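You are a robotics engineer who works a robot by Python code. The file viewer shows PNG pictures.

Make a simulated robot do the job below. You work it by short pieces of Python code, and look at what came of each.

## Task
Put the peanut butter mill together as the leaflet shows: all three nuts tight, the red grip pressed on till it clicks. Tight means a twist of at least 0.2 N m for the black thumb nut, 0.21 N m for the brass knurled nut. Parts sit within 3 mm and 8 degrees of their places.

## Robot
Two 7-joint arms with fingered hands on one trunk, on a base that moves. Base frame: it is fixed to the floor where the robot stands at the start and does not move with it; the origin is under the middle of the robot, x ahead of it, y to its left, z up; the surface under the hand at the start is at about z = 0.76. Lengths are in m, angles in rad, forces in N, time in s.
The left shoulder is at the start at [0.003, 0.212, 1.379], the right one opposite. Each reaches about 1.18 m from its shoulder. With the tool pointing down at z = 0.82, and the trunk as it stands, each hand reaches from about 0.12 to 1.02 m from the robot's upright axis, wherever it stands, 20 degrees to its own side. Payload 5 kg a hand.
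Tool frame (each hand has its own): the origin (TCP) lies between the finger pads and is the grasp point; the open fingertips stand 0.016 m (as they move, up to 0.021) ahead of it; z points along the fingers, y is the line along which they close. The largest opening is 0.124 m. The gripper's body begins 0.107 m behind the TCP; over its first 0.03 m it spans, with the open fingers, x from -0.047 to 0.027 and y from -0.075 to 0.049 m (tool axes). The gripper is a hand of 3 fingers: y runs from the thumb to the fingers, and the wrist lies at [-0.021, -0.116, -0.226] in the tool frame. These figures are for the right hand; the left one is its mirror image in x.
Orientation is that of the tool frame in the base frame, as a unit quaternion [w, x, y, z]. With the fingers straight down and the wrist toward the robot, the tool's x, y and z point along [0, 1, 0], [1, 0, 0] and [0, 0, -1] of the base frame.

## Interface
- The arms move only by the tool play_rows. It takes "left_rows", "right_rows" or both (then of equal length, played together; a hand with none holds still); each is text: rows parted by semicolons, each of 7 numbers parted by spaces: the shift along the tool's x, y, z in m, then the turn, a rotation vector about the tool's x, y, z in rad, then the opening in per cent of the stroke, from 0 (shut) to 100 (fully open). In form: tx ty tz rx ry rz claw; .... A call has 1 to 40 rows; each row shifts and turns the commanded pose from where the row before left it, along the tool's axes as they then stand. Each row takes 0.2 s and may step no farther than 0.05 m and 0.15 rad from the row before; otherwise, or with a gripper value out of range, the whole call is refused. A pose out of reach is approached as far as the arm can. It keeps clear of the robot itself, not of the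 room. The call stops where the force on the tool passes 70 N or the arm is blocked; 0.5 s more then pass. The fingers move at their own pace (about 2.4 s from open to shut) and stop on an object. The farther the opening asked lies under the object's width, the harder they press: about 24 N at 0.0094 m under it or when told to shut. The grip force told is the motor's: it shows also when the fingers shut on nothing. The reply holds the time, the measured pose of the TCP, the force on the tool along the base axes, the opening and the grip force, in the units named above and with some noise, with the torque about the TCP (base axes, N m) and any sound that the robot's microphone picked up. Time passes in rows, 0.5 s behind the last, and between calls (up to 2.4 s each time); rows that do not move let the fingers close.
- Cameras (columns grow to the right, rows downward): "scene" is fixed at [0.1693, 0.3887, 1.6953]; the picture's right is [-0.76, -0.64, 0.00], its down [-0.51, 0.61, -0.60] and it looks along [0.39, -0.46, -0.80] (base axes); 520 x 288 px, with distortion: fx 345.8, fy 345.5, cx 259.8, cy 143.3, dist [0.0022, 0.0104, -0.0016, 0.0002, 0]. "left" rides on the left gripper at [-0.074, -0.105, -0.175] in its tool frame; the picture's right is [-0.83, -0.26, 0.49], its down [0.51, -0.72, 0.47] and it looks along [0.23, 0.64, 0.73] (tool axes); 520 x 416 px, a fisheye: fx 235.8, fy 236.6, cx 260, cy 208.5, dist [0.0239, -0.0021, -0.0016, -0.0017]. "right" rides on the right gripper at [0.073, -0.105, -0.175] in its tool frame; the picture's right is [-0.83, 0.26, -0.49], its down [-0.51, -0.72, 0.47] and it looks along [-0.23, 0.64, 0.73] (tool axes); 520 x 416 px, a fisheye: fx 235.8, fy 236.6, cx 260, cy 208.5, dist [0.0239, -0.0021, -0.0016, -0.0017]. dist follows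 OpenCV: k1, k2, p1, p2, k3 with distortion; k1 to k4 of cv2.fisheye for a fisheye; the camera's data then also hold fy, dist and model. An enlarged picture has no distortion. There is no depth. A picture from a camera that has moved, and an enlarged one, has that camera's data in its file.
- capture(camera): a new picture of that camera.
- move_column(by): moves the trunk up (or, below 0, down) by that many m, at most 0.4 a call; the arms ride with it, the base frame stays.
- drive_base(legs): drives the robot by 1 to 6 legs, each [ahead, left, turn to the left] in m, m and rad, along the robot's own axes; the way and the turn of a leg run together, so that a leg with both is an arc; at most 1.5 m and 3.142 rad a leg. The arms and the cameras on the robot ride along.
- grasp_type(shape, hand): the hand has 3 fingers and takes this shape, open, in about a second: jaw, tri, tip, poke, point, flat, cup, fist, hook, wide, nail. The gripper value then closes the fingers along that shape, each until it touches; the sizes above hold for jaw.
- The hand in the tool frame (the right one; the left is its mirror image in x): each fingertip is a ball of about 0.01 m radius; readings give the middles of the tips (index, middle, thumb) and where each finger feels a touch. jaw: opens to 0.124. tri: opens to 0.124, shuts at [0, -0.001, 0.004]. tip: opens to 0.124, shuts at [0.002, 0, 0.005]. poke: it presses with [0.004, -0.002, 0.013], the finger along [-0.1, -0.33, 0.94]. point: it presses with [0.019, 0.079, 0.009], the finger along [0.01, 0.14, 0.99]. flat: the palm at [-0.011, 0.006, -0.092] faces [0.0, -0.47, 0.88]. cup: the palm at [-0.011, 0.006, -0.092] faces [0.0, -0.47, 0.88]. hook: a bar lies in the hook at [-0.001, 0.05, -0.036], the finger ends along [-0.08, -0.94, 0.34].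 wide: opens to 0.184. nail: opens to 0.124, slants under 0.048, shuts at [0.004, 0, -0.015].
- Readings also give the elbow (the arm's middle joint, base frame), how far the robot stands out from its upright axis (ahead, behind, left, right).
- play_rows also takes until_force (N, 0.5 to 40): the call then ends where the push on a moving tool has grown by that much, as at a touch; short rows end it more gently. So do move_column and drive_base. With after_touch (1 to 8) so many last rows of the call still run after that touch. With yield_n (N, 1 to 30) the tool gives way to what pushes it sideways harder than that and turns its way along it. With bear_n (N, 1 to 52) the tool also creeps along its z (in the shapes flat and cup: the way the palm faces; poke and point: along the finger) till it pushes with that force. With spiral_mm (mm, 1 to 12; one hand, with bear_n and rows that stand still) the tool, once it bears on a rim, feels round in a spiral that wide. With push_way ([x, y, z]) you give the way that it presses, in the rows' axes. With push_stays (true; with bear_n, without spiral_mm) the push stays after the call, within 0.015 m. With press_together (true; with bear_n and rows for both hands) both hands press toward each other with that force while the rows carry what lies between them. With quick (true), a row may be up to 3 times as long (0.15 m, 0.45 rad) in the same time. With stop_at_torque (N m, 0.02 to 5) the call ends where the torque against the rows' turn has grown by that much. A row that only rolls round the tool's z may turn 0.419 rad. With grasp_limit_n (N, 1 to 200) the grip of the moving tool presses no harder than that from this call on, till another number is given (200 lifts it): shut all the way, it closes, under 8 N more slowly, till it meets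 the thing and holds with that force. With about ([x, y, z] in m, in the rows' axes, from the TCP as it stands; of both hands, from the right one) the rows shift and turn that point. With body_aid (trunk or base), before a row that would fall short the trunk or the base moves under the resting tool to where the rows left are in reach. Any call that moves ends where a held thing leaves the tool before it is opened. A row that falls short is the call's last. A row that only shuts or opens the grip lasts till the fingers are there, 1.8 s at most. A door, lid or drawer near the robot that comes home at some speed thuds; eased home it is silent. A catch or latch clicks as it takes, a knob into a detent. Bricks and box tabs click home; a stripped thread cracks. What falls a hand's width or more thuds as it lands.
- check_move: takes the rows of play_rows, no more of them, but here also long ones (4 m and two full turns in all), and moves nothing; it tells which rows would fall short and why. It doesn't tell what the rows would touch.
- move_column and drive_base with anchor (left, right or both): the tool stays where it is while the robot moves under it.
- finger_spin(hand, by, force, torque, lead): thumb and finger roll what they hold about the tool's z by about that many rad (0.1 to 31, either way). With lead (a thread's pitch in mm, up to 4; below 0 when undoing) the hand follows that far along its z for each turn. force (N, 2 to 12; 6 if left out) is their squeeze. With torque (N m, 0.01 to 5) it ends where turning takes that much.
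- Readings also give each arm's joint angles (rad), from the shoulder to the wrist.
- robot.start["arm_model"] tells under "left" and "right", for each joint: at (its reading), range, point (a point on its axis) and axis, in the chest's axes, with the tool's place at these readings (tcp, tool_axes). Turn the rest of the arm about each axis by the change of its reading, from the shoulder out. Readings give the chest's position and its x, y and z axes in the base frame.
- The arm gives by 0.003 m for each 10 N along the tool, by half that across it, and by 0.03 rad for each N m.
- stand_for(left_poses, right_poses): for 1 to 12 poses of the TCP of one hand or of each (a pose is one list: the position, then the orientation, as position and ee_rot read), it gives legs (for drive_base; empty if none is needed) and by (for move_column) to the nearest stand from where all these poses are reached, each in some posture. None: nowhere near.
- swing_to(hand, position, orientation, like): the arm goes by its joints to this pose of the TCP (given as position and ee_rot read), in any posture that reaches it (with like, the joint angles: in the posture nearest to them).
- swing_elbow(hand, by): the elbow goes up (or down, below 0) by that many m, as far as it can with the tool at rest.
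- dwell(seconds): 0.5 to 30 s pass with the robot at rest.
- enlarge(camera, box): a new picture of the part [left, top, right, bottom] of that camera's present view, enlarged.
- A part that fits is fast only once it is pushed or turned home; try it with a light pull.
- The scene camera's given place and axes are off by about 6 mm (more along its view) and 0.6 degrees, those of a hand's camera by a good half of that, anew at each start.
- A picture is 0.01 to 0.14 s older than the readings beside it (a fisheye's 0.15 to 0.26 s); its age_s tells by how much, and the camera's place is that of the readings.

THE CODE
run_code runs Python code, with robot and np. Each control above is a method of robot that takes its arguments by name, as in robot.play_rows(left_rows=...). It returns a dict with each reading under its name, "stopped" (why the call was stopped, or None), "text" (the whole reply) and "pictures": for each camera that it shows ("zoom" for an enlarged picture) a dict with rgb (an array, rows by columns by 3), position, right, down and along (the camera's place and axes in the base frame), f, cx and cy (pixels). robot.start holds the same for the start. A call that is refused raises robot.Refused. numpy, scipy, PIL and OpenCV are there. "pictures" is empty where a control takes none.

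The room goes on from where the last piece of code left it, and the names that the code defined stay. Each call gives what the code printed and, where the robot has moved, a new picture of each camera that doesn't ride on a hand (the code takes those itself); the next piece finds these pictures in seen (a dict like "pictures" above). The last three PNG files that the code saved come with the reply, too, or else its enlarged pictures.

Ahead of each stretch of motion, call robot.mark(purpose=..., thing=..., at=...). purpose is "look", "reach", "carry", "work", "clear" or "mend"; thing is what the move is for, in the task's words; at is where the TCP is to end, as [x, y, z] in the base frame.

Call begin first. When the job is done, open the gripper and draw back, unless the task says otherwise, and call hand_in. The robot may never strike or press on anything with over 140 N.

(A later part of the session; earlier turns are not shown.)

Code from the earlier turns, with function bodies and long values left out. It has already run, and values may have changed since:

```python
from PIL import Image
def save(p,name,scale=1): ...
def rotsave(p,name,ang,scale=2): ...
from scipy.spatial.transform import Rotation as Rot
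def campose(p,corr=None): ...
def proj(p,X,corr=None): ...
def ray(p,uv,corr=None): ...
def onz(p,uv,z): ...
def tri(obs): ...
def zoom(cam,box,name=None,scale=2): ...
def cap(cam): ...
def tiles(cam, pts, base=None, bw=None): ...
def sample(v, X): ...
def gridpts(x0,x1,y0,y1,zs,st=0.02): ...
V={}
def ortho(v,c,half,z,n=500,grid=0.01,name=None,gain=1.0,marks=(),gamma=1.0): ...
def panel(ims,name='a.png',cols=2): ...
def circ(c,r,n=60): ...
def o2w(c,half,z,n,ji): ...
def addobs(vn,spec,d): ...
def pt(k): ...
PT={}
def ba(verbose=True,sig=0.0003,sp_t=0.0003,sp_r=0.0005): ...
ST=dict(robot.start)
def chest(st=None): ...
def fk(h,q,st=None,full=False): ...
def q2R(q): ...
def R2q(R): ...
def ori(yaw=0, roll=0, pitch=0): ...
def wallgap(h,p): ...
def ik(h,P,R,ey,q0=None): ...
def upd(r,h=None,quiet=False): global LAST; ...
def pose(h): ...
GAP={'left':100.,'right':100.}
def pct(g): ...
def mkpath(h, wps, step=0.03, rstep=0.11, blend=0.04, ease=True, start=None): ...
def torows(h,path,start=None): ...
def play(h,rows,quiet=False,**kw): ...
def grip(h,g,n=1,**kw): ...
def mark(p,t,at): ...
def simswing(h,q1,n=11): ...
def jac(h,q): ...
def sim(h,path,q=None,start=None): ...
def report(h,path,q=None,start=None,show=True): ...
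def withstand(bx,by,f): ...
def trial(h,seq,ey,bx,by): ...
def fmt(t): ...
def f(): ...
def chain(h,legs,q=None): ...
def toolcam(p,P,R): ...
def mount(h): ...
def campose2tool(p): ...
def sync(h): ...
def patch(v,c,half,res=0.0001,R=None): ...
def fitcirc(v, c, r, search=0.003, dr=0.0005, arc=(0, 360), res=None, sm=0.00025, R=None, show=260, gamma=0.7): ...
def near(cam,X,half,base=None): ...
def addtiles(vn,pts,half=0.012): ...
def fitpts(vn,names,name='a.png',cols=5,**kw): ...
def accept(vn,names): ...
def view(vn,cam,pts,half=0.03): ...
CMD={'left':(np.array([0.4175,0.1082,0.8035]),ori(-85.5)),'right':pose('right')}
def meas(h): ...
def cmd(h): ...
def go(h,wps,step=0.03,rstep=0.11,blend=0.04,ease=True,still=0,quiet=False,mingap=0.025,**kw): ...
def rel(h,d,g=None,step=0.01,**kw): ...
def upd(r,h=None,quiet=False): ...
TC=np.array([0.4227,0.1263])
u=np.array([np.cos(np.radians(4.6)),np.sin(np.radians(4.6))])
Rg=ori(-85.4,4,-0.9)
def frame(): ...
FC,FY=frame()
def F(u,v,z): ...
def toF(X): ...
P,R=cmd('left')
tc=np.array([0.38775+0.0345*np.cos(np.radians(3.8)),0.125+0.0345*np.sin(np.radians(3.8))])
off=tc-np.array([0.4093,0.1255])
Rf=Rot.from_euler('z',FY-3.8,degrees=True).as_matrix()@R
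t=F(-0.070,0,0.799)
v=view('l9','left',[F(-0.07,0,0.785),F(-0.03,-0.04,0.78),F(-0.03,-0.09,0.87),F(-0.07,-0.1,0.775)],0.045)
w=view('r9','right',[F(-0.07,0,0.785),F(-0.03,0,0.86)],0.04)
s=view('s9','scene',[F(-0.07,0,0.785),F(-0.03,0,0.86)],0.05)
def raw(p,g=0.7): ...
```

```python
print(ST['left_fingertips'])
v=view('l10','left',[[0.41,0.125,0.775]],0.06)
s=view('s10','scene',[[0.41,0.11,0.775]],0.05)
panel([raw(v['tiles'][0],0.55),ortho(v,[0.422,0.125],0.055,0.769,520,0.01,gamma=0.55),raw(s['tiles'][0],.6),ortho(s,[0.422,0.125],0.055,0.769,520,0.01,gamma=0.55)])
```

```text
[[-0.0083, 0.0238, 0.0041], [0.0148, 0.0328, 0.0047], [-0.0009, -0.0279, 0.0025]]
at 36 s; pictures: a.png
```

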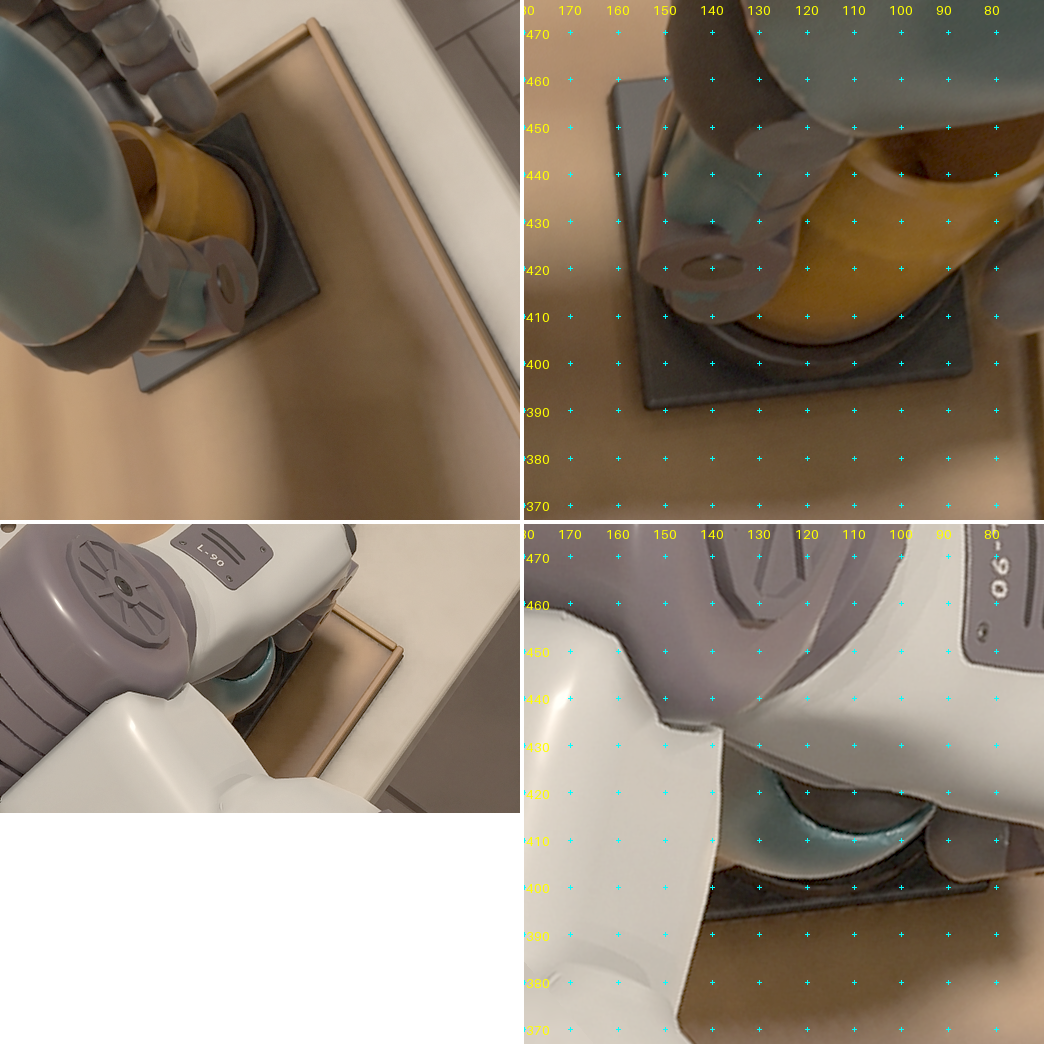

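```python
TC=np.array([0.4287,0.1235]); ya=6.4; u=np.array([np.cos(np.radians(ya)),np.sin(np.radians(ya))])
Rg=ori(ya-90,0,0.6); t=TC-0.002*u
mark('mend','drip tray',[*t,0.782])
grip('left',59,quiet=True)
go('left',[([t[0]-0.002,t[1],0.797],Rg,59),([*t,0.789],Rg,59)],step=0.008,blend=0.004,ease=False,quiet=True)
go('left',[([*t,0.777],Rg,59)],step=0.003,ease=False,until_force=1.5)
print(ST['left_fingertips'],ST.get('left_touch'))
r=grip('left',0,grasp_limit_n=2.5); print(ST['left_fingertips'])
```

```text
t=40.5 left [0.4279 0.1225 0.7822] rot [  0.4   0.6 -83.7] F [0.2, 0.3, 0.4] T [-0.07, 0.01, 0.0] gap 0.0718 grip 0.0 elb [-0.003  0.295  0.988] wall 0.050
   stopped: stopped in row 5 (left hand): the force on the tool changed by as much as was asked; the commanded pose now lies on the row's line, as far along as the tool got {'left_touch': [None, [0.0107, 0.0438, 0.0163], None]}
   meas-cmd mm [ 1.2 -0.8  0. ] deg [ 0.08  0.09 -0.09]
[[-0.0092, 0.0464, 0.0049], [0.0158, 0.0456, 0.0046], [-0.0003, -0.0475, 0.0038]] [None, [0.0107, 0.0438, 0.0163], None]
t=41.4 left [0.4262 0.1236 0.7821] rot [  0.5   0.5 -83.7] F [-0.4, 0.4, 1.1] T [-0.02, -0.03, 0.02] gap 0.0613 grip 2.5 elb [-0.002  0.292  0.988] wall 0.053
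   stopped: None {'left_mean force': [0.18, -0.24, 0.17], 'left_touch': [[-0.0076, 0.0329, 0.0055], [0.0151, 0.0345, 0.0118], [0.0012, -0.033, 0.0063]]}
[[-0.009, 0.0404, 0.0049], [0.0158, 0.0398, 0.0056], [-0.0002, -0.0415, 0.0044]]
at 41 s; pictures: scene
```

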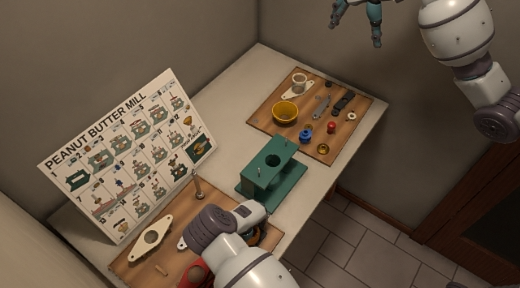

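```python
CMD['left']=(cmd('left')[0],Rg)
mark('carry','drip tray with jar',F(-0.057,0,0.79))
rel('left',[0,0,0.007],0,step=0.003,ease=False,still=2); print(ST['left_fingertips'])
v=view('l11','left',[[0.415,0.125,0.778]],0.05); a=ortho(v,[0.422,0.125],0.055,0.7775,520,0.01,gamma=0.55)
upd(robot.dwell(seconds=1.0),'left'); print(ST['left_fingertips'])
v=view('l12','left',[[0.415,0.125,0.778]],0.05); print(campose2tool(v)[0])
panel([a,ortho(v,[0.422,0.125],0.055,0.7775,520,0.01,gamma=0.55)])
```

```text
t=42.5 left [0.4271 0.1236 0.7899] rot [  0.6   0.8 -83.7] F [-0.4, 0.2, -0.1] T [0.01, 0.02, 0.0] gap 0.0598 grip 2.3 elb [-0.002  0.297  0.994] wall 0.048
   stopped: None {'left_mean force': [0.25, 0.08, -0.65], 'left_touch': [[-0.0069, 0.0326, 0.0059], [0.0118, 0.0321, 0.0069], [0.0009, -0.0326, 0.0067]]}
   meas-cmd mm [0.4 0.3 0.7] deg [ 0.31  0.1  -0.09]
[[-0.0097, 0.0395, 0.005], [0.0162, 0.039, 0.0053], [-0.0002, -0.0415, 0.0044]]
t=43.5 left [0.427  0.1235 0.7899] rot [  0.6   0.8 -83.7] F [-0.4, 0.2, -0.1] T [-0.01, -0.02, -0.02] gap 0.0598 grip 1.8 elb [-0.002  0.297  0.994] wall 0.048
   stopped: None {'left_mean force': [0.19, -0.44, -0.75], 'left_touch': [[-0.0069, 0.0312, 0.0059], [0.0114, 0.0315, 0.0069], [0.001, -0.0328, 0.0064]]}
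[[-0.0097, 0.0395, 0.005], [0.0162, 0.039, 0.0053], [-0.0002, -0.0415, 0.0044]]
[0.4281 0.1242 0.7897]
at 44 s; pictures: scene, a.png
```

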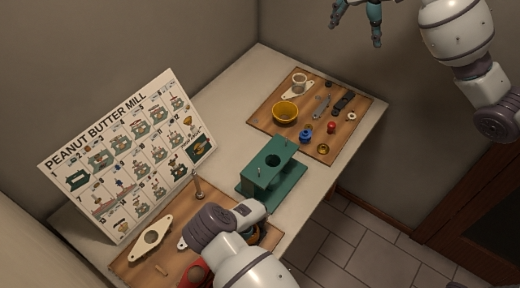

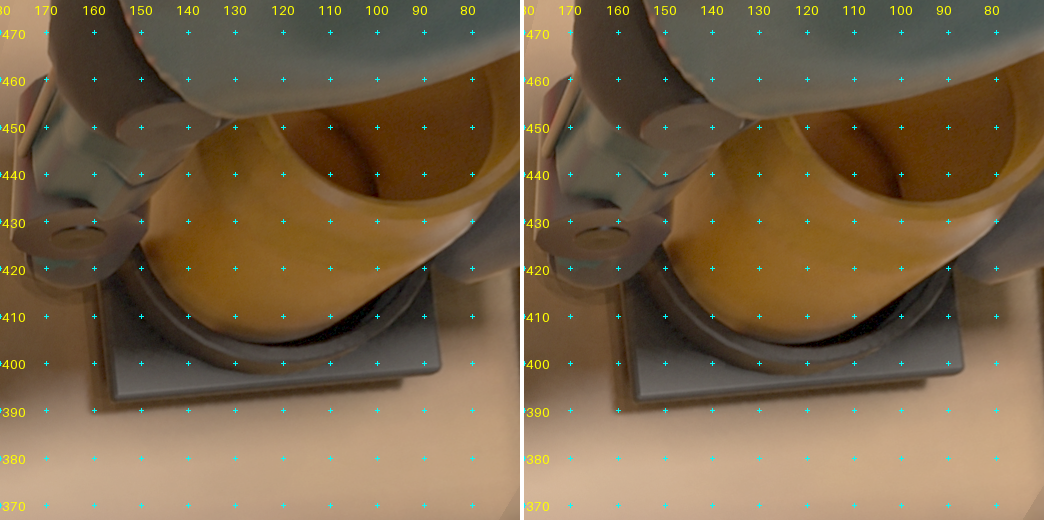

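```python
Rf=ori(FY-90+0.7,9,0.6); o_t=np.array([0.002,-0.001,0.0165])
t=F(-0.068,0,0.7835)-Rf@o_t; print(t)
P,R=cmd('left')
go('left',[([0.417,0.118,0.804],None,0),([0.412,0.0,0.806],Rf,0),(t,Rf,0)],step=0.016,blend=0.02,still=3)
print(ST['left_fingertips'])
v=view('l13','left',[F(-0.08,0,0.785),F(-0.03,-0.04,0.78),F(-0.03,-0.09,0.87),F(-0.07,-0.1,0.775)],0.045); print(campose2tool(v)[0])
w=view('r13','right',[F(-0.07,0,0.785),F(-0.03,0,0.86)],0.04)
s=view('s13','scene',[F(-0.07,0,0.785),F(-0.03,0,0.86)],0.05)
panel([ortho(x,F(-0.06,0,0),0.07,0.786,560,0.01,gamma=0.6) for x in (v,w,s)]+[raw(near('right',F(-0.05,0,0.85),0.03))],'a.png')
```

```text
[ 0.4276 -0.0623  0.7995]
t=47.0 left [ 0.4293 -0.0627  0.7997] rot [  7.7  -6.2 -85.6] F [0.7, -0.6, -0.7] T [0.01, 0.02, 0.01] gap 0.0598 grip 2.3 elb [-0.001  0.214  0.954] wall 0.130
   stopped: None {'left_mean force': [0.03, -0.47, -0.71], 'left_touch': [[-0.0069, 0.031, 0.0058], [0.0124, 0.0332, 0.0072], [0.001, -0.0329, 0.007]]}
   meas-cmd mm [ 1.7 -0.4  0.2] deg [-0.01  0.02  0.1 ]
[[-0.0097, 0.0395, 0.005], [0.0162, 0.039, 0.0053], [-0.0002, -0.0415, 0.0044]]
[ 0.4282 -0.062   0.7994]
at 47 s; pictures: scene, a.png
```

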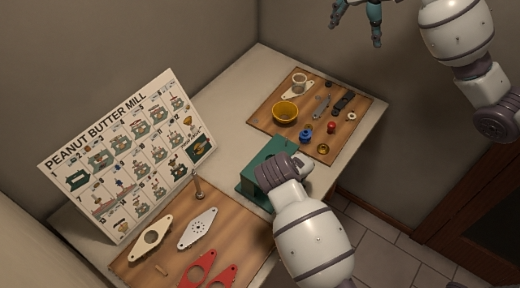

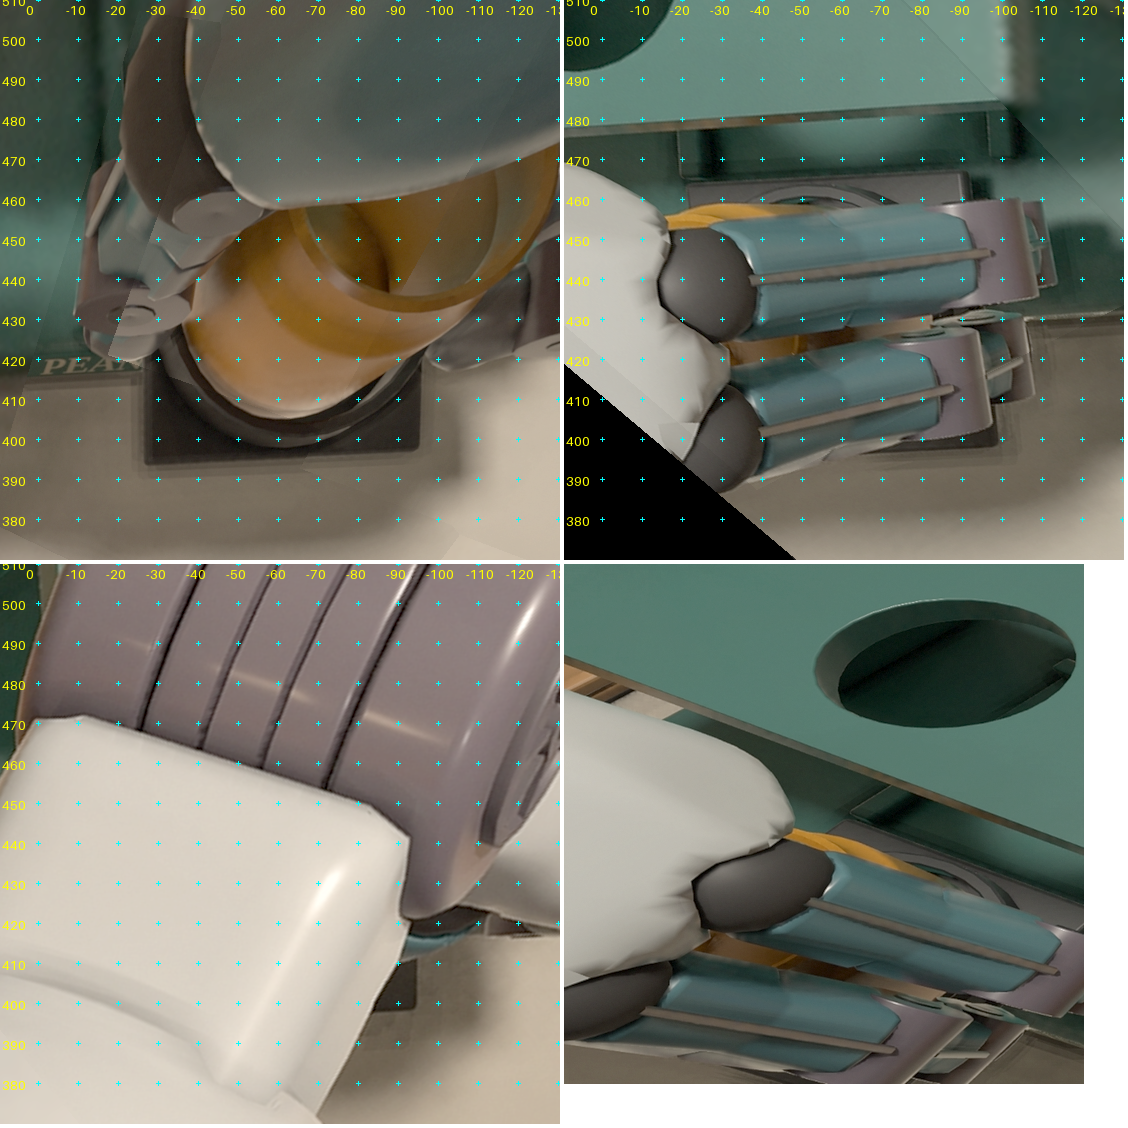

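```python
P,R=cmd('left'); U=F(1,0,0)-F(0,0,0); Vv=F(0,1,0)-F(0,0,0)
mark('carry','drip tray with jar',P+0.012*U-[0,0,0.01])
go('left',[(P+0.012*U-[0,0,0.005],None,0),(P+0.012*U-[0,0,0.016],None,0)],step=0.003,blend=0.002,ease=False,until_force=1.5)
print(ST['left_fingertips'],toF(meas('left')[0]))
v=view('l14','left',[F(-0.08,0,0.785),F(-0.03,0.04,0.78)],0.045)
w=view('r14','right',[F(-0.05,0,0.785),F(-0.03,0,0.86)],0.04)
panel([ortho(x,F(-0.06,0,0),0.07,0.777,560,0.01,gamma=0.6) for x in (v,w)],'a.png')
```

```text
t=48.7 left [ 0.4392 -0.0626  0.7942] rot [  7.7  -6.2 -85.7] F [0.3, 0.0, 0.9] T [-0.07, 0.03, 0.0] gap 0.0597 grip 2.2 elb [0.008 0.211 0.964] wall 0.135
   stopped: stopped in row 6 (left hand): the force on the tool changed by as much as was asked; the commanded pose now lies on the row's line, as far along as the tool got {'left_touch': [[-0.0077, 0.0321, 0.0078], [0.0119, 0.0311, 0.0062], [0.0005, -0.0325, 0.007]]}
   meas-cmd mm [ 0.4 -1.   0.2] deg [-0.    0.02 -0.02]
[[-0.0097, 0.0395, 0.005], [0.0162, 0.039, 0.0053], [-0.0002, -0.0415, 0.0044]] [-0.061  -0.0022  0.7942]
at 49 s; pictures: scene, a.png
```

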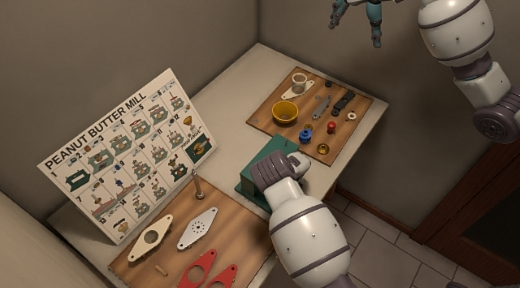

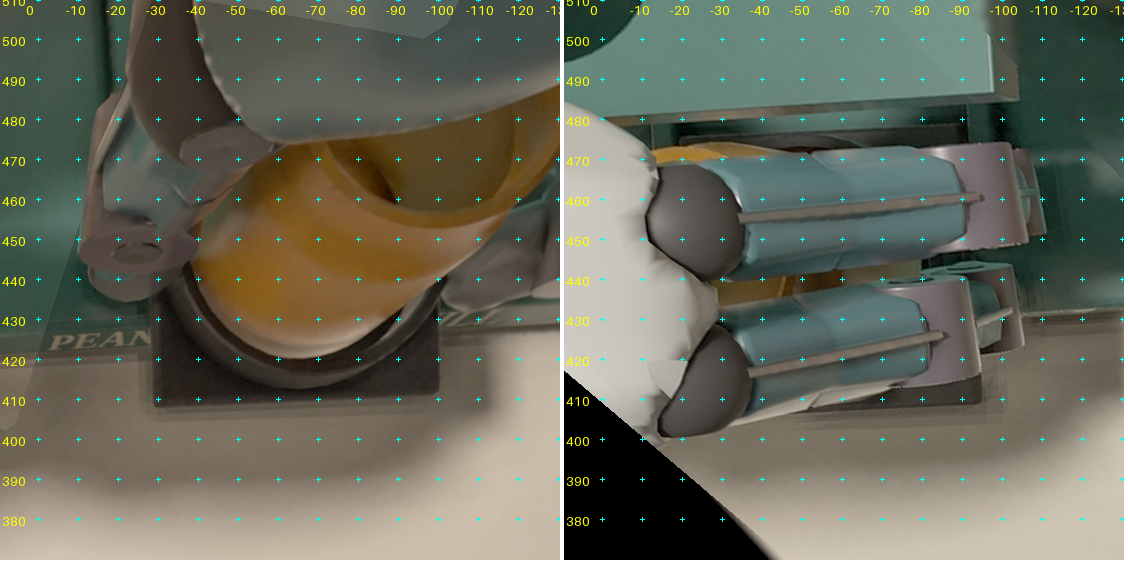

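```python
mark('clear','drip tray',cmd('left')[0])
grip('left',59)
v=view('l15','left',[F(-0.08,0,0.785),F(-0.03,0.04,0.78)],0.045)
w=view('r15','right',[F(-0.05,0,0.785),F(-0.03,0,0.86)],0.04)
panel([ortho(x,F(-0.06,0,0),0.07,0.779,560,0.01,gamma=0.6) for x in (v,w)],'a.png')
```

```text
t=50.2 left [ 0.4406 -0.0612  0.7943] rot [  7.7  -6.2 -85.6] F [-0.3, 0.0, -0.6] T [0.01, 0.01, -0.02] gap 0.0739 grip 0.1 elb [0.009 0.211 0.96 ] wall 0.135
   stopped: None {'left_mean force': [0.01, 0.17, 0.23]}
at 50 s; pictures: scene, a.png
```

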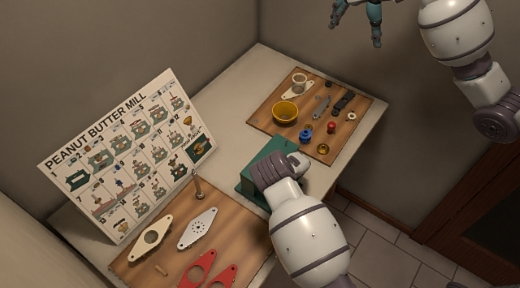

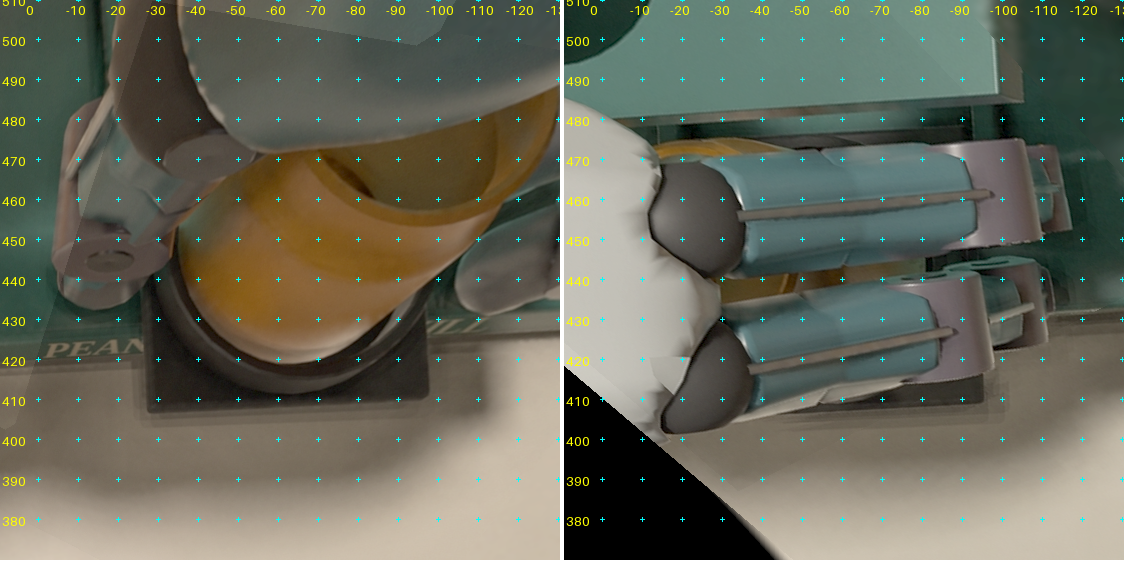

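```python
Rp=ori(FY-90,32,0)
mark('reach','drip tray',F(-0.103,0,0.792))
go('left',[(F(-0.085,-0.001,0.800),ori(FY-90,17,0),59),(F(-0.121,0,0.802),Rp,59)],step=0.015,blend=0.015)
r=upd(robot.grasp_type(shape='poke',hand='left'),'left'); print(ST['left_fingertips'],ST['left_finger_gap'])
v=view('l16','left',[F(-0.08,0,0.785),F(-0.03,0.04,0.78),F(-0.03,-0.04,0.78)],0.04); print(campose2tool(v)[0])
w=view('r16','right',[F(-0.05,0,0.785),F(-0.1,0,0.79)],0.04)
panel([ortho(x,F(-0.06,0,0),0.07,0.779,560,0.01,gamma=0.6) for x in (v,w)]+[raw(v),raw(w['tiles'][0])],'a.png')
```

```text
t=51.9 left [ 0.381  -0.0628  0.8029] rot [ 25.6 -24.  -84.1] F [-0.1, -0.6, -1.5] T [0.01, -0.07, -0.01] gap 0.0739 grip 0.1 elb [-0.115  0.247  0.932] wall 0.091
   meas-cmd mm [1.8 1.1 0.9] deg [0.07 0.06 0.07]
t=53.5 left [ 0.3813 -0.0626  0.803 ] rot [ 25.7 -23.9 -84.1] F [-0.1, 0.2, -1.2] T [-0.02, 0.01, 0.0] gap 0.0001 grip 0.0 elb [-0.115  0.247  0.932] wall 0.091
[[-0.0039, 0.0008, 0.0035], [0.013, -0.0047, -0.0543], [-0.0202, 0.0024, -0.0426]] 0.0001
[ 0.3808 -0.0635  0.8043]
at 54 s; pictures: scene, a.png
```

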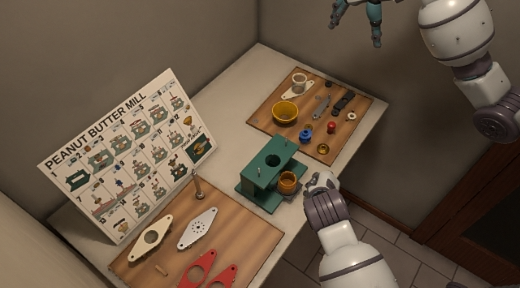

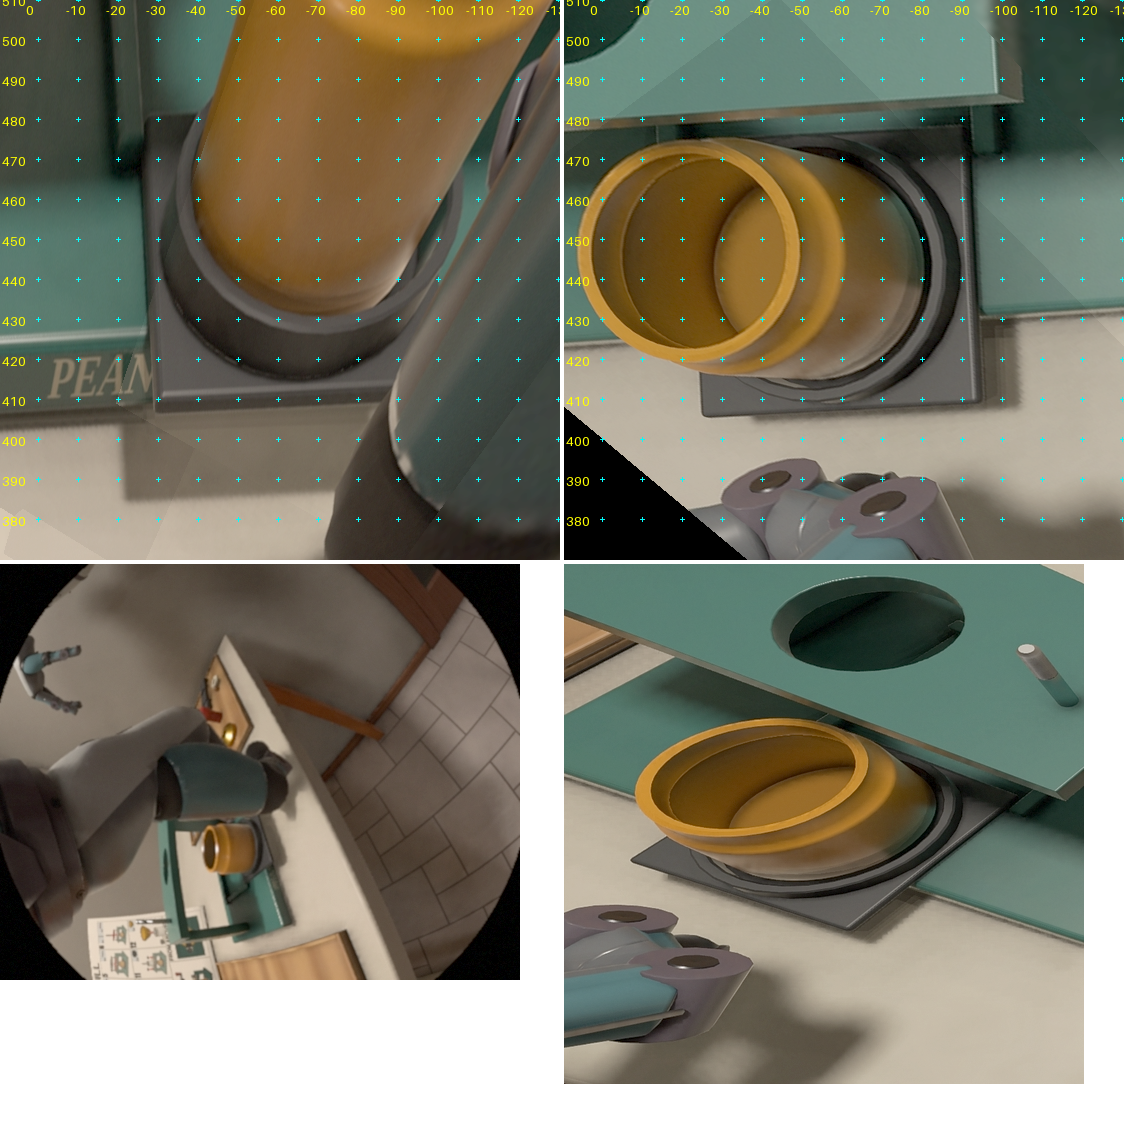

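```python
tipo=np.array([-0.0039,0.0008,0.0035]); GAP['left']=100
def tipat(u_,v_,z): return F(u_,v_,z)-Rp@tipo
mark('work','drip tray',tipat(-0.0405,0,0.7878))
go('left',[(tipat(-0.104,0,0.7878),Rp,100)],step=0.008,ease=False,quiet=True)
go('left',[(tipat(-0.0395,0,0.7878),Rp,100)],step=0.005,ease=False,until_force=2.0)
print(toF(meas('left')[0]+Rp@tipo),ST['left_fingertips'])
v=view('l17','left',[F(-0.03,0,0.785),F(0,0.04,0.78),F(0,0,0.826)],0.04); print(campose2tool(v)[0])
w=view('r17','right',[F(-0.02,0,0.785),F(0,0,0.87)],0.04)
s=view('s17','scene',[F(-0.02,0,0.785),F(0,0,0.87)],0.04)
panel([ortho(x,F(-0.0,0,0),0.06,0.779,520,0.01,gamma=0.6) for x in (v,w,s)]+[raw(v['tiles'][1])],'a.png')
```

```text
t=56.9 left [ 0.4337 -0.0604  0.7927] rot [ 25.7 -23.9 -83.9] F [-0.4, 0.6, 0.5] T [0.01, 0.06, 0.01] gap 0.0001 grip 0.0 elb [-0.071  0.237  0.937] wall 0.104
   stopped: stopped in row 9 (left hand): the force on the tool changed by as much as was asked; the commanded pose now lies on the row's line, as far along as the tool got {}
   meas-cmd mm [ 0.  -0.5 -0.1] deg [0.12 0.07 0.32]
[-0.0678 -0.0005  0.7877] [[-0.0046, 0.0011, 0.0042], [0.0128, -0.0047, -0.0571], [-0.0091, -0.005, -0.0504]]
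[ 0.4334 -0.0603  0.7944]
at 57 s; pictures: scene, a.png
```

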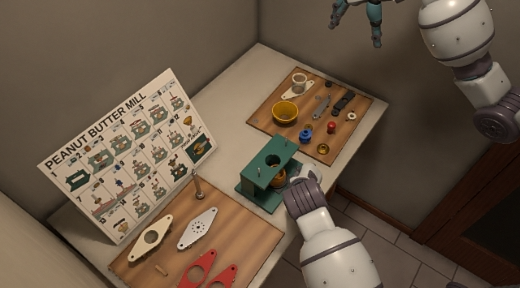

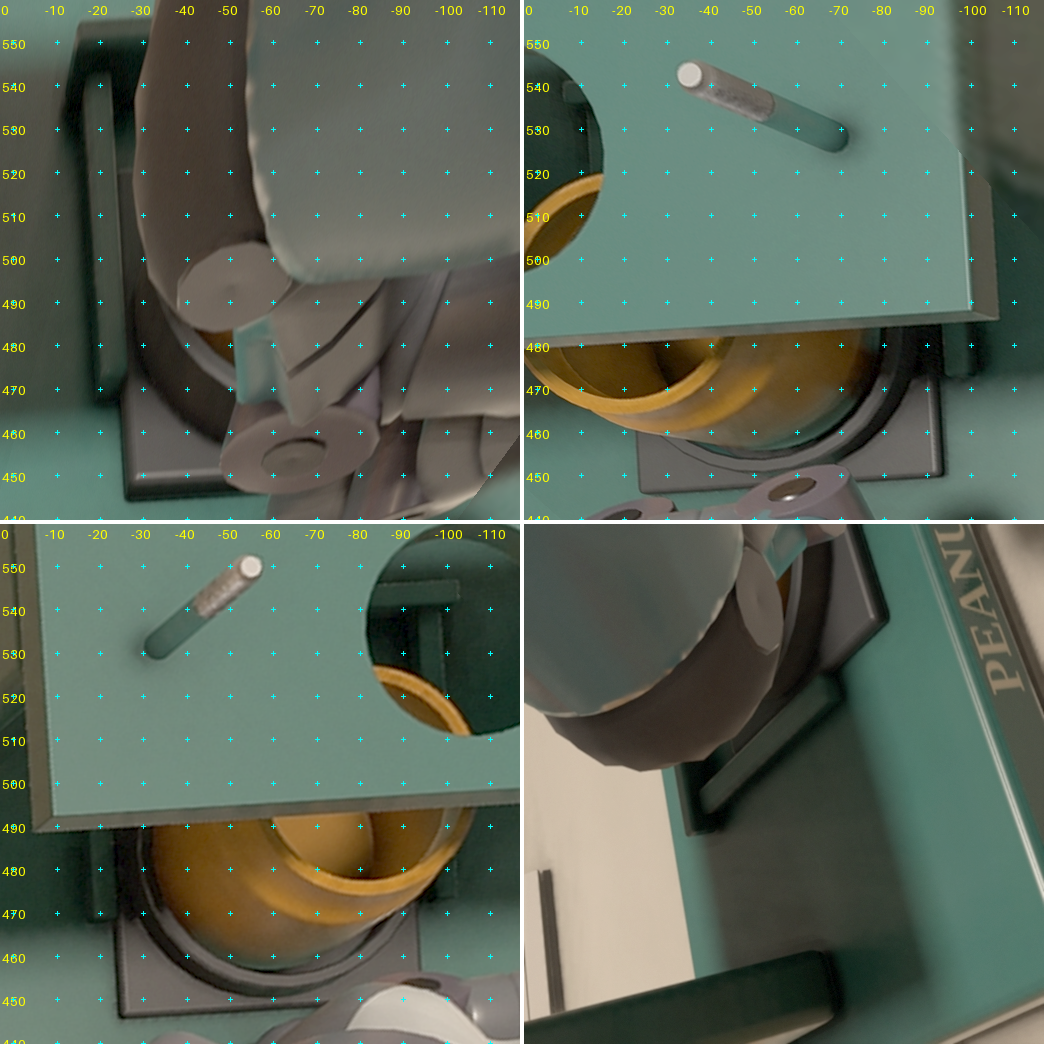

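```python
print(LAST['text'][:700])
panel([raw(near('right',F(-0.05,0,0.80),0.035)),raw(near('scene',F(-0.05,0,0.80),0.035)).resize((936,518)),raw(zoom('left',[200,200,330,330]),.55),ortho(V['l17'],F(0.0,0.04,0),0.045,0.779,520,0.01,gamma=0.45)],'a.png')
```

```text
t: 56.9
left_position: [0.4337, -0.0604, 0.7927]
left_ee_rot: [-0.01, 0.961, 0.031, 0.275]
left_contact_force: [-0.4, 0.6, 0.5]
left_ft_torque: [0.01, 0.06, 0.01]
left_finger_gap: 0.0001
left_grasp_force: 0.0
left_shape: poke
left_fingertips: [[-0.0046, 0.0011, 0.0042], [0.0128, -0.0047, -0.0571], [-0.0091, -0.005, -0.0504]]
left_joint angles: [0.33, 0.332, -0.438, 1.735, 0.752, -1.026, -1.288]
left_elbow: [-0.0708, 0.2367, 0.9372]
right_position: [0.5082, -0.431, 1.0854]
right_ee_rot: [-0.001, 0.706, 0.708, 0.001]
right_contact_force: [0.2, -0.9, -0.1]
right_ft_torque: [-0.01, 0.0, -0.01]
right_finger_gap: 0.1235
right_grasp_force: 0.1
right_shape: jaw
right_fingertips: [[0.0091, 0.0714, 0.
at 57 s; pictures: a.png
```

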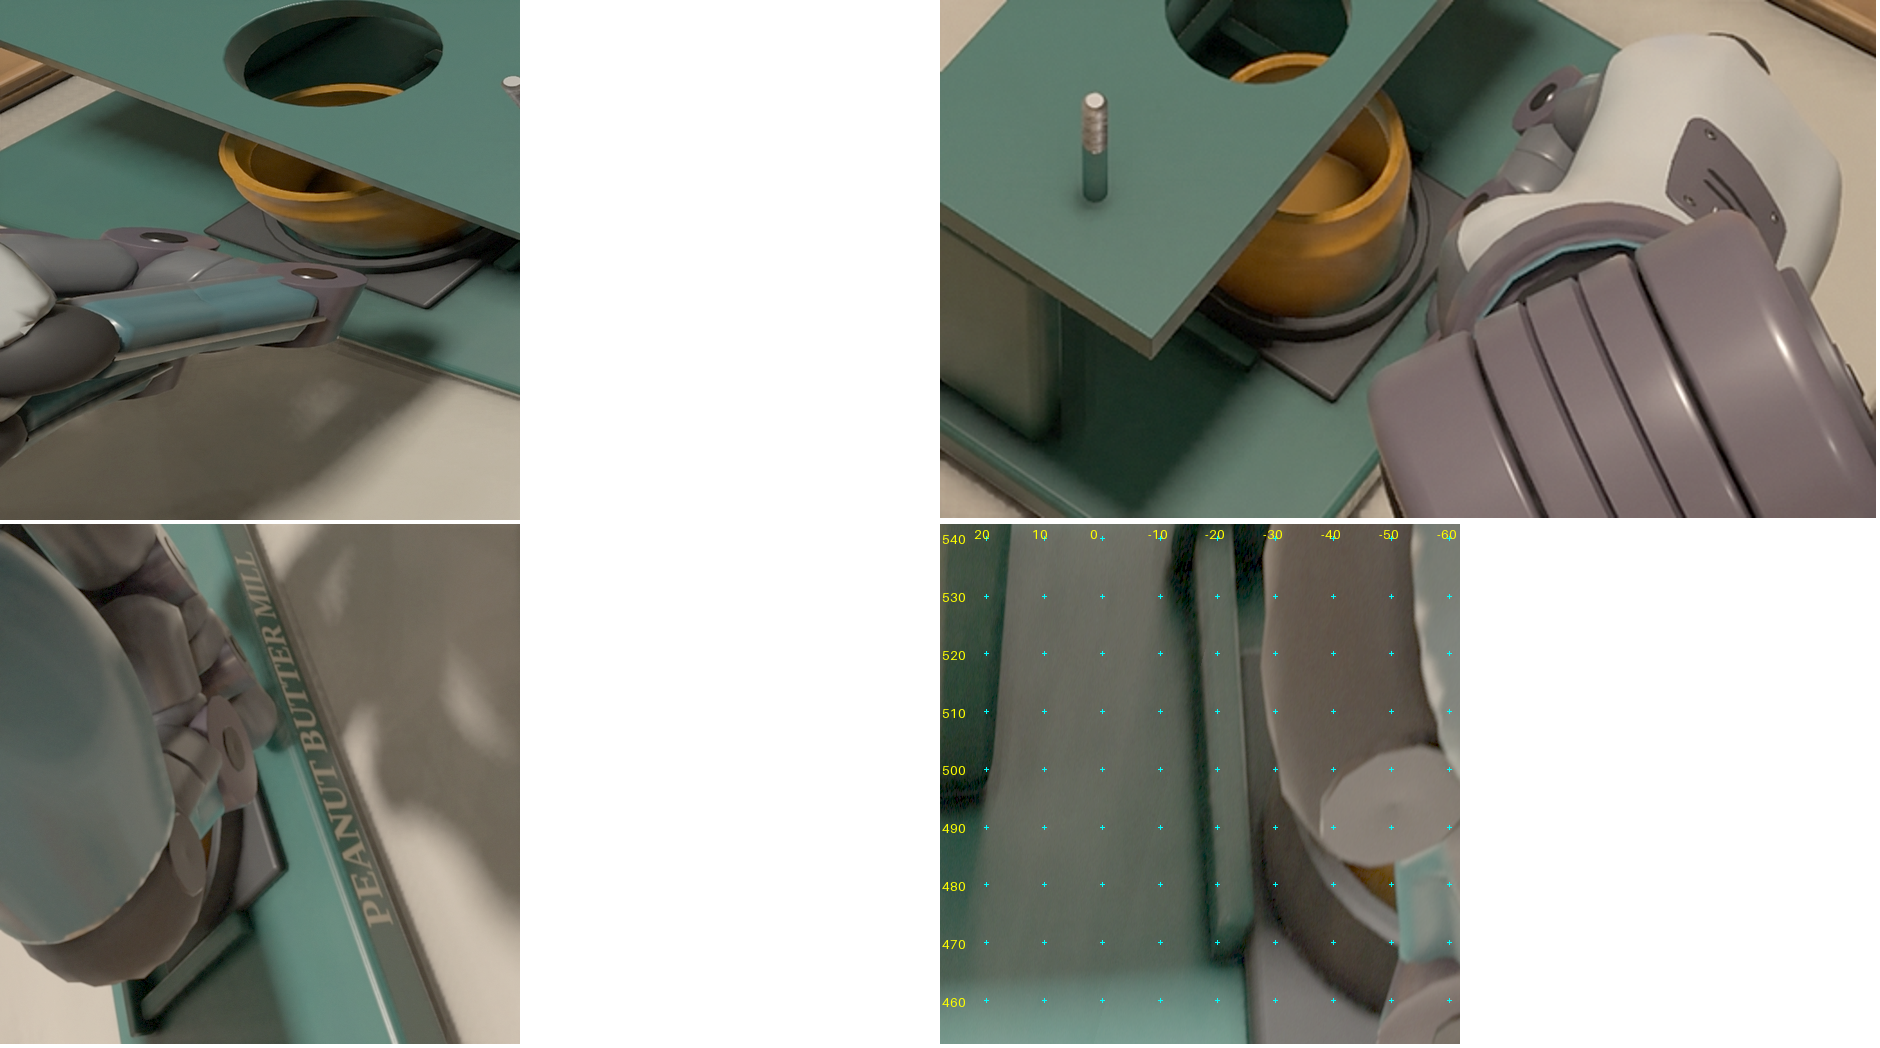

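```python
mark('work','drip tray',tipat(-0.0405,0,0.789))
go('left',[(tipat(-0.066,0,0.7892),Rp,100),(tipat(-0.040,0,0.7892),Rp,100)],step=0.004,blend=0,ease=False,until_force=2.5)
print(toF(meas('left')[0]+Rp@tipo),ST['left_fingertips'])
v=view('l17','left',[F(-0.03,0,0.785),F(0,0.04,0.78),F(0,0,0.826)],0.04); print(campose2tool(v)[0])
w=view('r17','right',[F(-0.02,0,0.785),F(0,0,0.87)],0.04)
s=view('s17','scene',[F(-0.02,0,0.785),F(0,0,0.87)],0.04)
panel([ortho(x,F(-0.0,0,0),0.06,0.779,520,0.01,gamma=0.6) for x in (v,w,s)],'a.png',3)
```

```text
t=59.2 left [ 0.4579 -0.0589  0.7955] rot [ 25.7 -23.9 -84.1] F [-0.9, -0.1, 1.1] T [0.03, -0.02, -0.02] gap 0.0001 grip 0.1 elb [-0.051  0.233  0.945] wall 0.109
   stopped: stopped in row 8 (left hand): the force on the tool changed by as much as was asked; the commanded pose now lies on the row's line, as far along as the tool got {'left_touch': [[0.0029, 0.0036, 0.0121], None, None]}
   meas-cmd mm [ 0.  -0.5  1.3] deg [0.18 0.07 0.1 ]
[-0.0435 -0.0005  0.7905] [[-0.0046, 0.0011, 0.0042], [0.0128, -0.0047, -0.0571], [-0.0091, -0.005, -0.0504]]
[ 0.4576 -0.0571  0.7974]
at 59 s; pictures: scene, a.png
```

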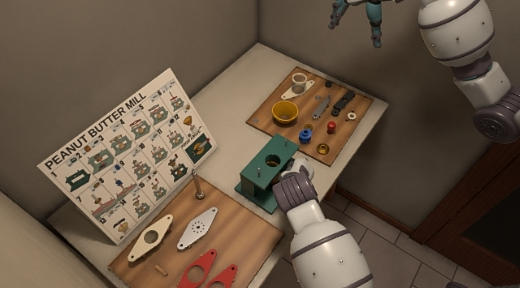

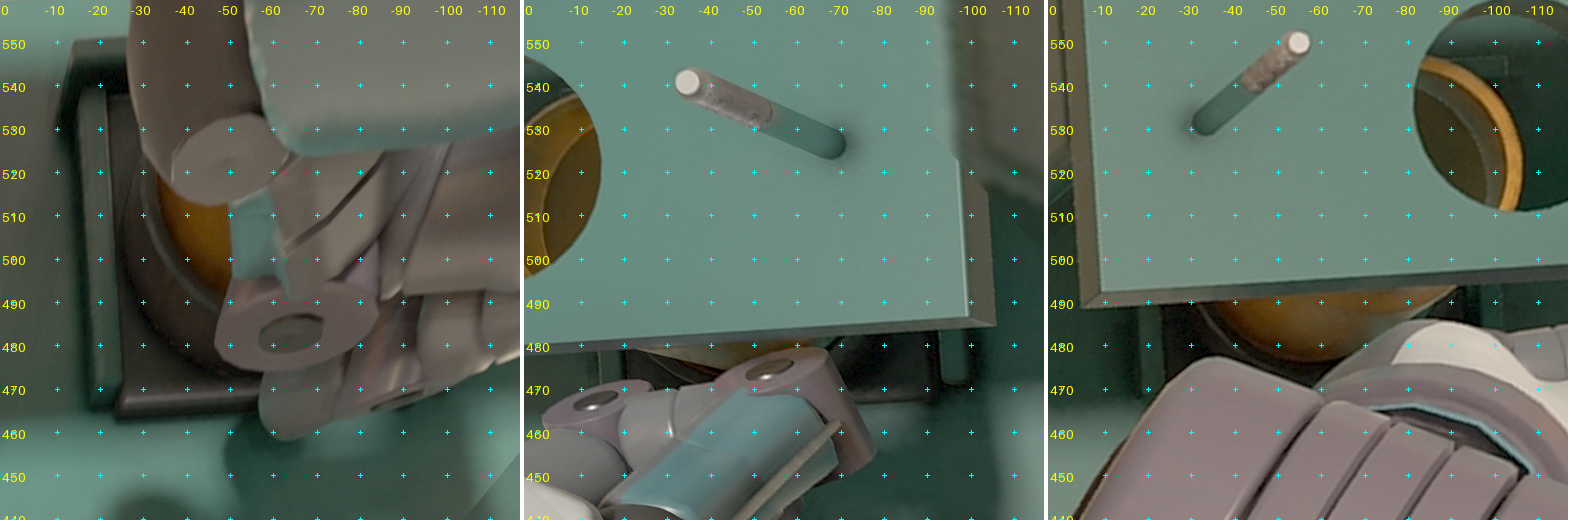

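```python
SPC=(PT['spL']+PT['spR'])/2; d=PT['spL']-PT['spR']; SPY=np.degrees(np.arctan2(-d[0],d[1])); print(SPC,SPY)
mark('reach','spout plate',[SPC[0],SPC[1]-0.002,0.803])
go('left',[(F(-0.105,0.005,0.812),Rp,100),([0.41,0.13,0.89],ori(-40,12),100),([0.56,0.285,0.90],ori(SPY),100),([0.612,0.304,0.872],ori(SPY),100)],step=0.034,rstep=0.13,blend=[0.03,0.08,0.05])
upd(robot.grasp_type(shape='jaw',hand='left'),'left'); GAP['left']=100
V['left5']=tiles('left',gridpts(0.46,0.70,0.08,0.40,[0.78,0.80],0.015),bw=80); print(campose2tool(V['left5'])[0])
w=view('r18','right',[F(-0.02,0,0.785),F(0,0,0.87),PT['studL'],PT['studR']],0.03)
s=view('s18','scene',[F(-0.02,0,0.785),F(0,0,0.87),PT['studL'],PT['studR']],0.03)
ims=fitpts('left5',['spL','spR','plL','plC','plR','shaft'],None)+fitpts('r18',['studL','studR'],None,dr=0.0002,search=0.002)+fitpts('s18',['studL','studR'],None,dr=0.0002,search=0.002)
panel(ims,'a.png',5)
panel([ortho(x,F(-0.0,0,0),0.06,0.779,520,0.01,gamma=0.6) for x in (w,s)]+[raw(V['left5'])],'b.png',3)
```

```text
[0.6213 0.3064 0.8013] 4.53852585943274
t=63.5 left [0.6135 0.3031 0.8737] rot [0.1 0.4 4.6] F [0.7, 0.3, -0.1] T [-0.03, 0.02, 0.03] gap 0.0001 grip 0.0 elb [0.074 0.223 1.005] wall 0.127
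   meas-cmd mm [ 1.5 -0.9  1.7] deg [0.06 0.41 0.08]
t=64.4 left [0.6136 0.3031 0.8735] rot [0.2 0.2 4.6] F [-0.8, -0.9, 0.5] T [0.0, -0.01, -0.01] gap 0.1132 grip 0.1 elb [0.074 0.225 1.006] wall 0.124
[0.6129 0.3036 0.874 ]
at 65 s; pictures: scene, a.png, b.png
```

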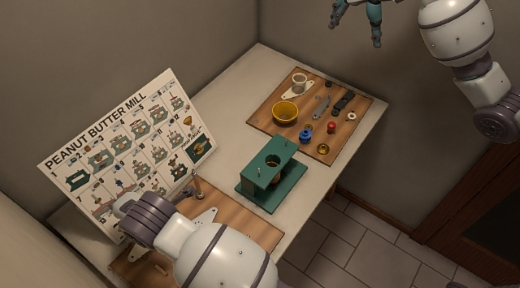

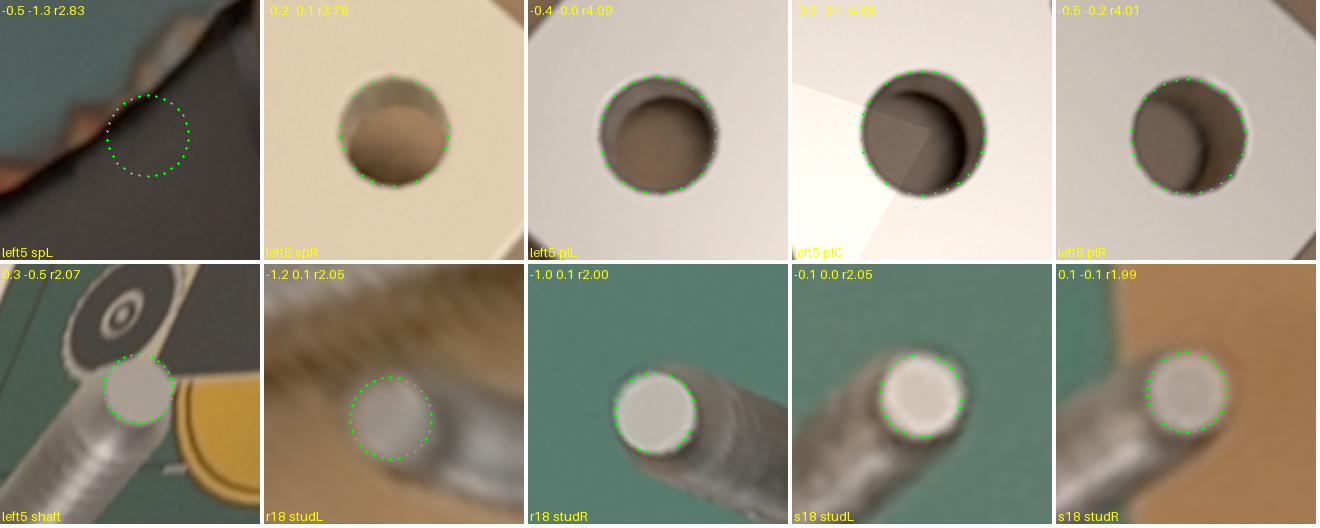

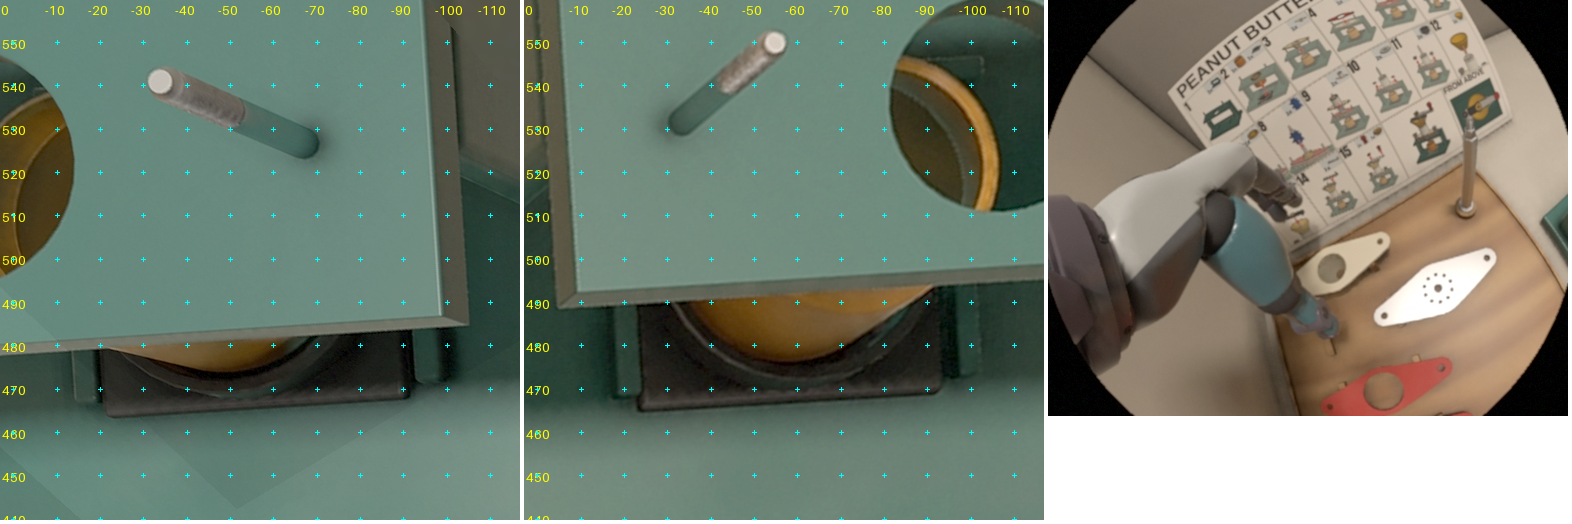

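```python
accept('left5',['spR','plL','plC','plR','shaft']); accept('s18',['studL','studR']); accept('r18',['studL','studR'])
ba(['studL','studR','hole','spL','spR','plC'],sp_t=0.0007,sp_r=0.001); FC,FY=frame(); print(FC,FY)
s=view('s18b','scene',[F(-0.02,0,0.785),F(0.02,-0.02,0.827),F(-0.02,0,0.827)],0.02)
ims=[]
for z in (0.825,0.827):
    cc,r,o=fitcirc(s,F(0.001,0.001,z),0.025,search=0.003,dr=0,arc=[(-95,0),(170,215)],show=420); print(z,toF(cc)); ims.append(o)
ims.append(ortho(s,F(-0.02,0,0),0.045,0.7785,420,0.01,gamma=0.5,marks=[[F(-.035,.035,.7785),F(-.035,-.035,.7785)],circ(F(0,0,.7785),.028),circ(F(0,0,.827),.025)]))
panel(ims,cols=3)
```

```text
rms mm 0.1684893634100389 worst [(('left2', 'dBL'), np.float64(0.57)), (('left3', 'dBR'), np.float64(0.53)), (('left0', 'lf4'), np.float64(0.51)), (('left4', 'dFL'), np.float64(0.44)), (('left0', 'dBL'), np.float64(0.38))]
scene [-2.5947 -0.0869  5.3312 -7.9744 -0.0925 -1.6634] sd [1.5925 1.9521 2.2252 1.4827 1.8777 1.8515]
left [ 1.1279 -0.3911 -4.5502 -4.859  -0.5513  6.9545] sd [1.3552 1.2163 1.783  1.5506 1.6288 1.857 ]
right [-1.5837  2.6395 -0.7578  1.6322 -0.0533 -1.3643] sd [1.7877 1.9792 1.9403 2.054  1.8322 2.0041]
studL [0.4961 0.0089 0.9102] [0.8 0.9 2.4]
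studR [ 0.504  -0.1225  0.9102] [1.1 1.1 2.4]
hole [ 0.4999 -0.0569  0.87  ] [1.  1.  2.4]
spL [0.616  0.372  0.8014] [0.8 0.8 2.6]
spR [0.6265 0.2408 0.8014] [0.7 0.7 2.6]
plC [0.5538 0.2023 0.7812] [0.7 0.7 2.6]
[ 0.5    -0.0568  0.9102] 3.46863226492003
0.825 [0.0036 0.0002 0.825 ]
0.827 [0.0029 0.0013 0.827 ]
at 65 s; pictures: a.png
```

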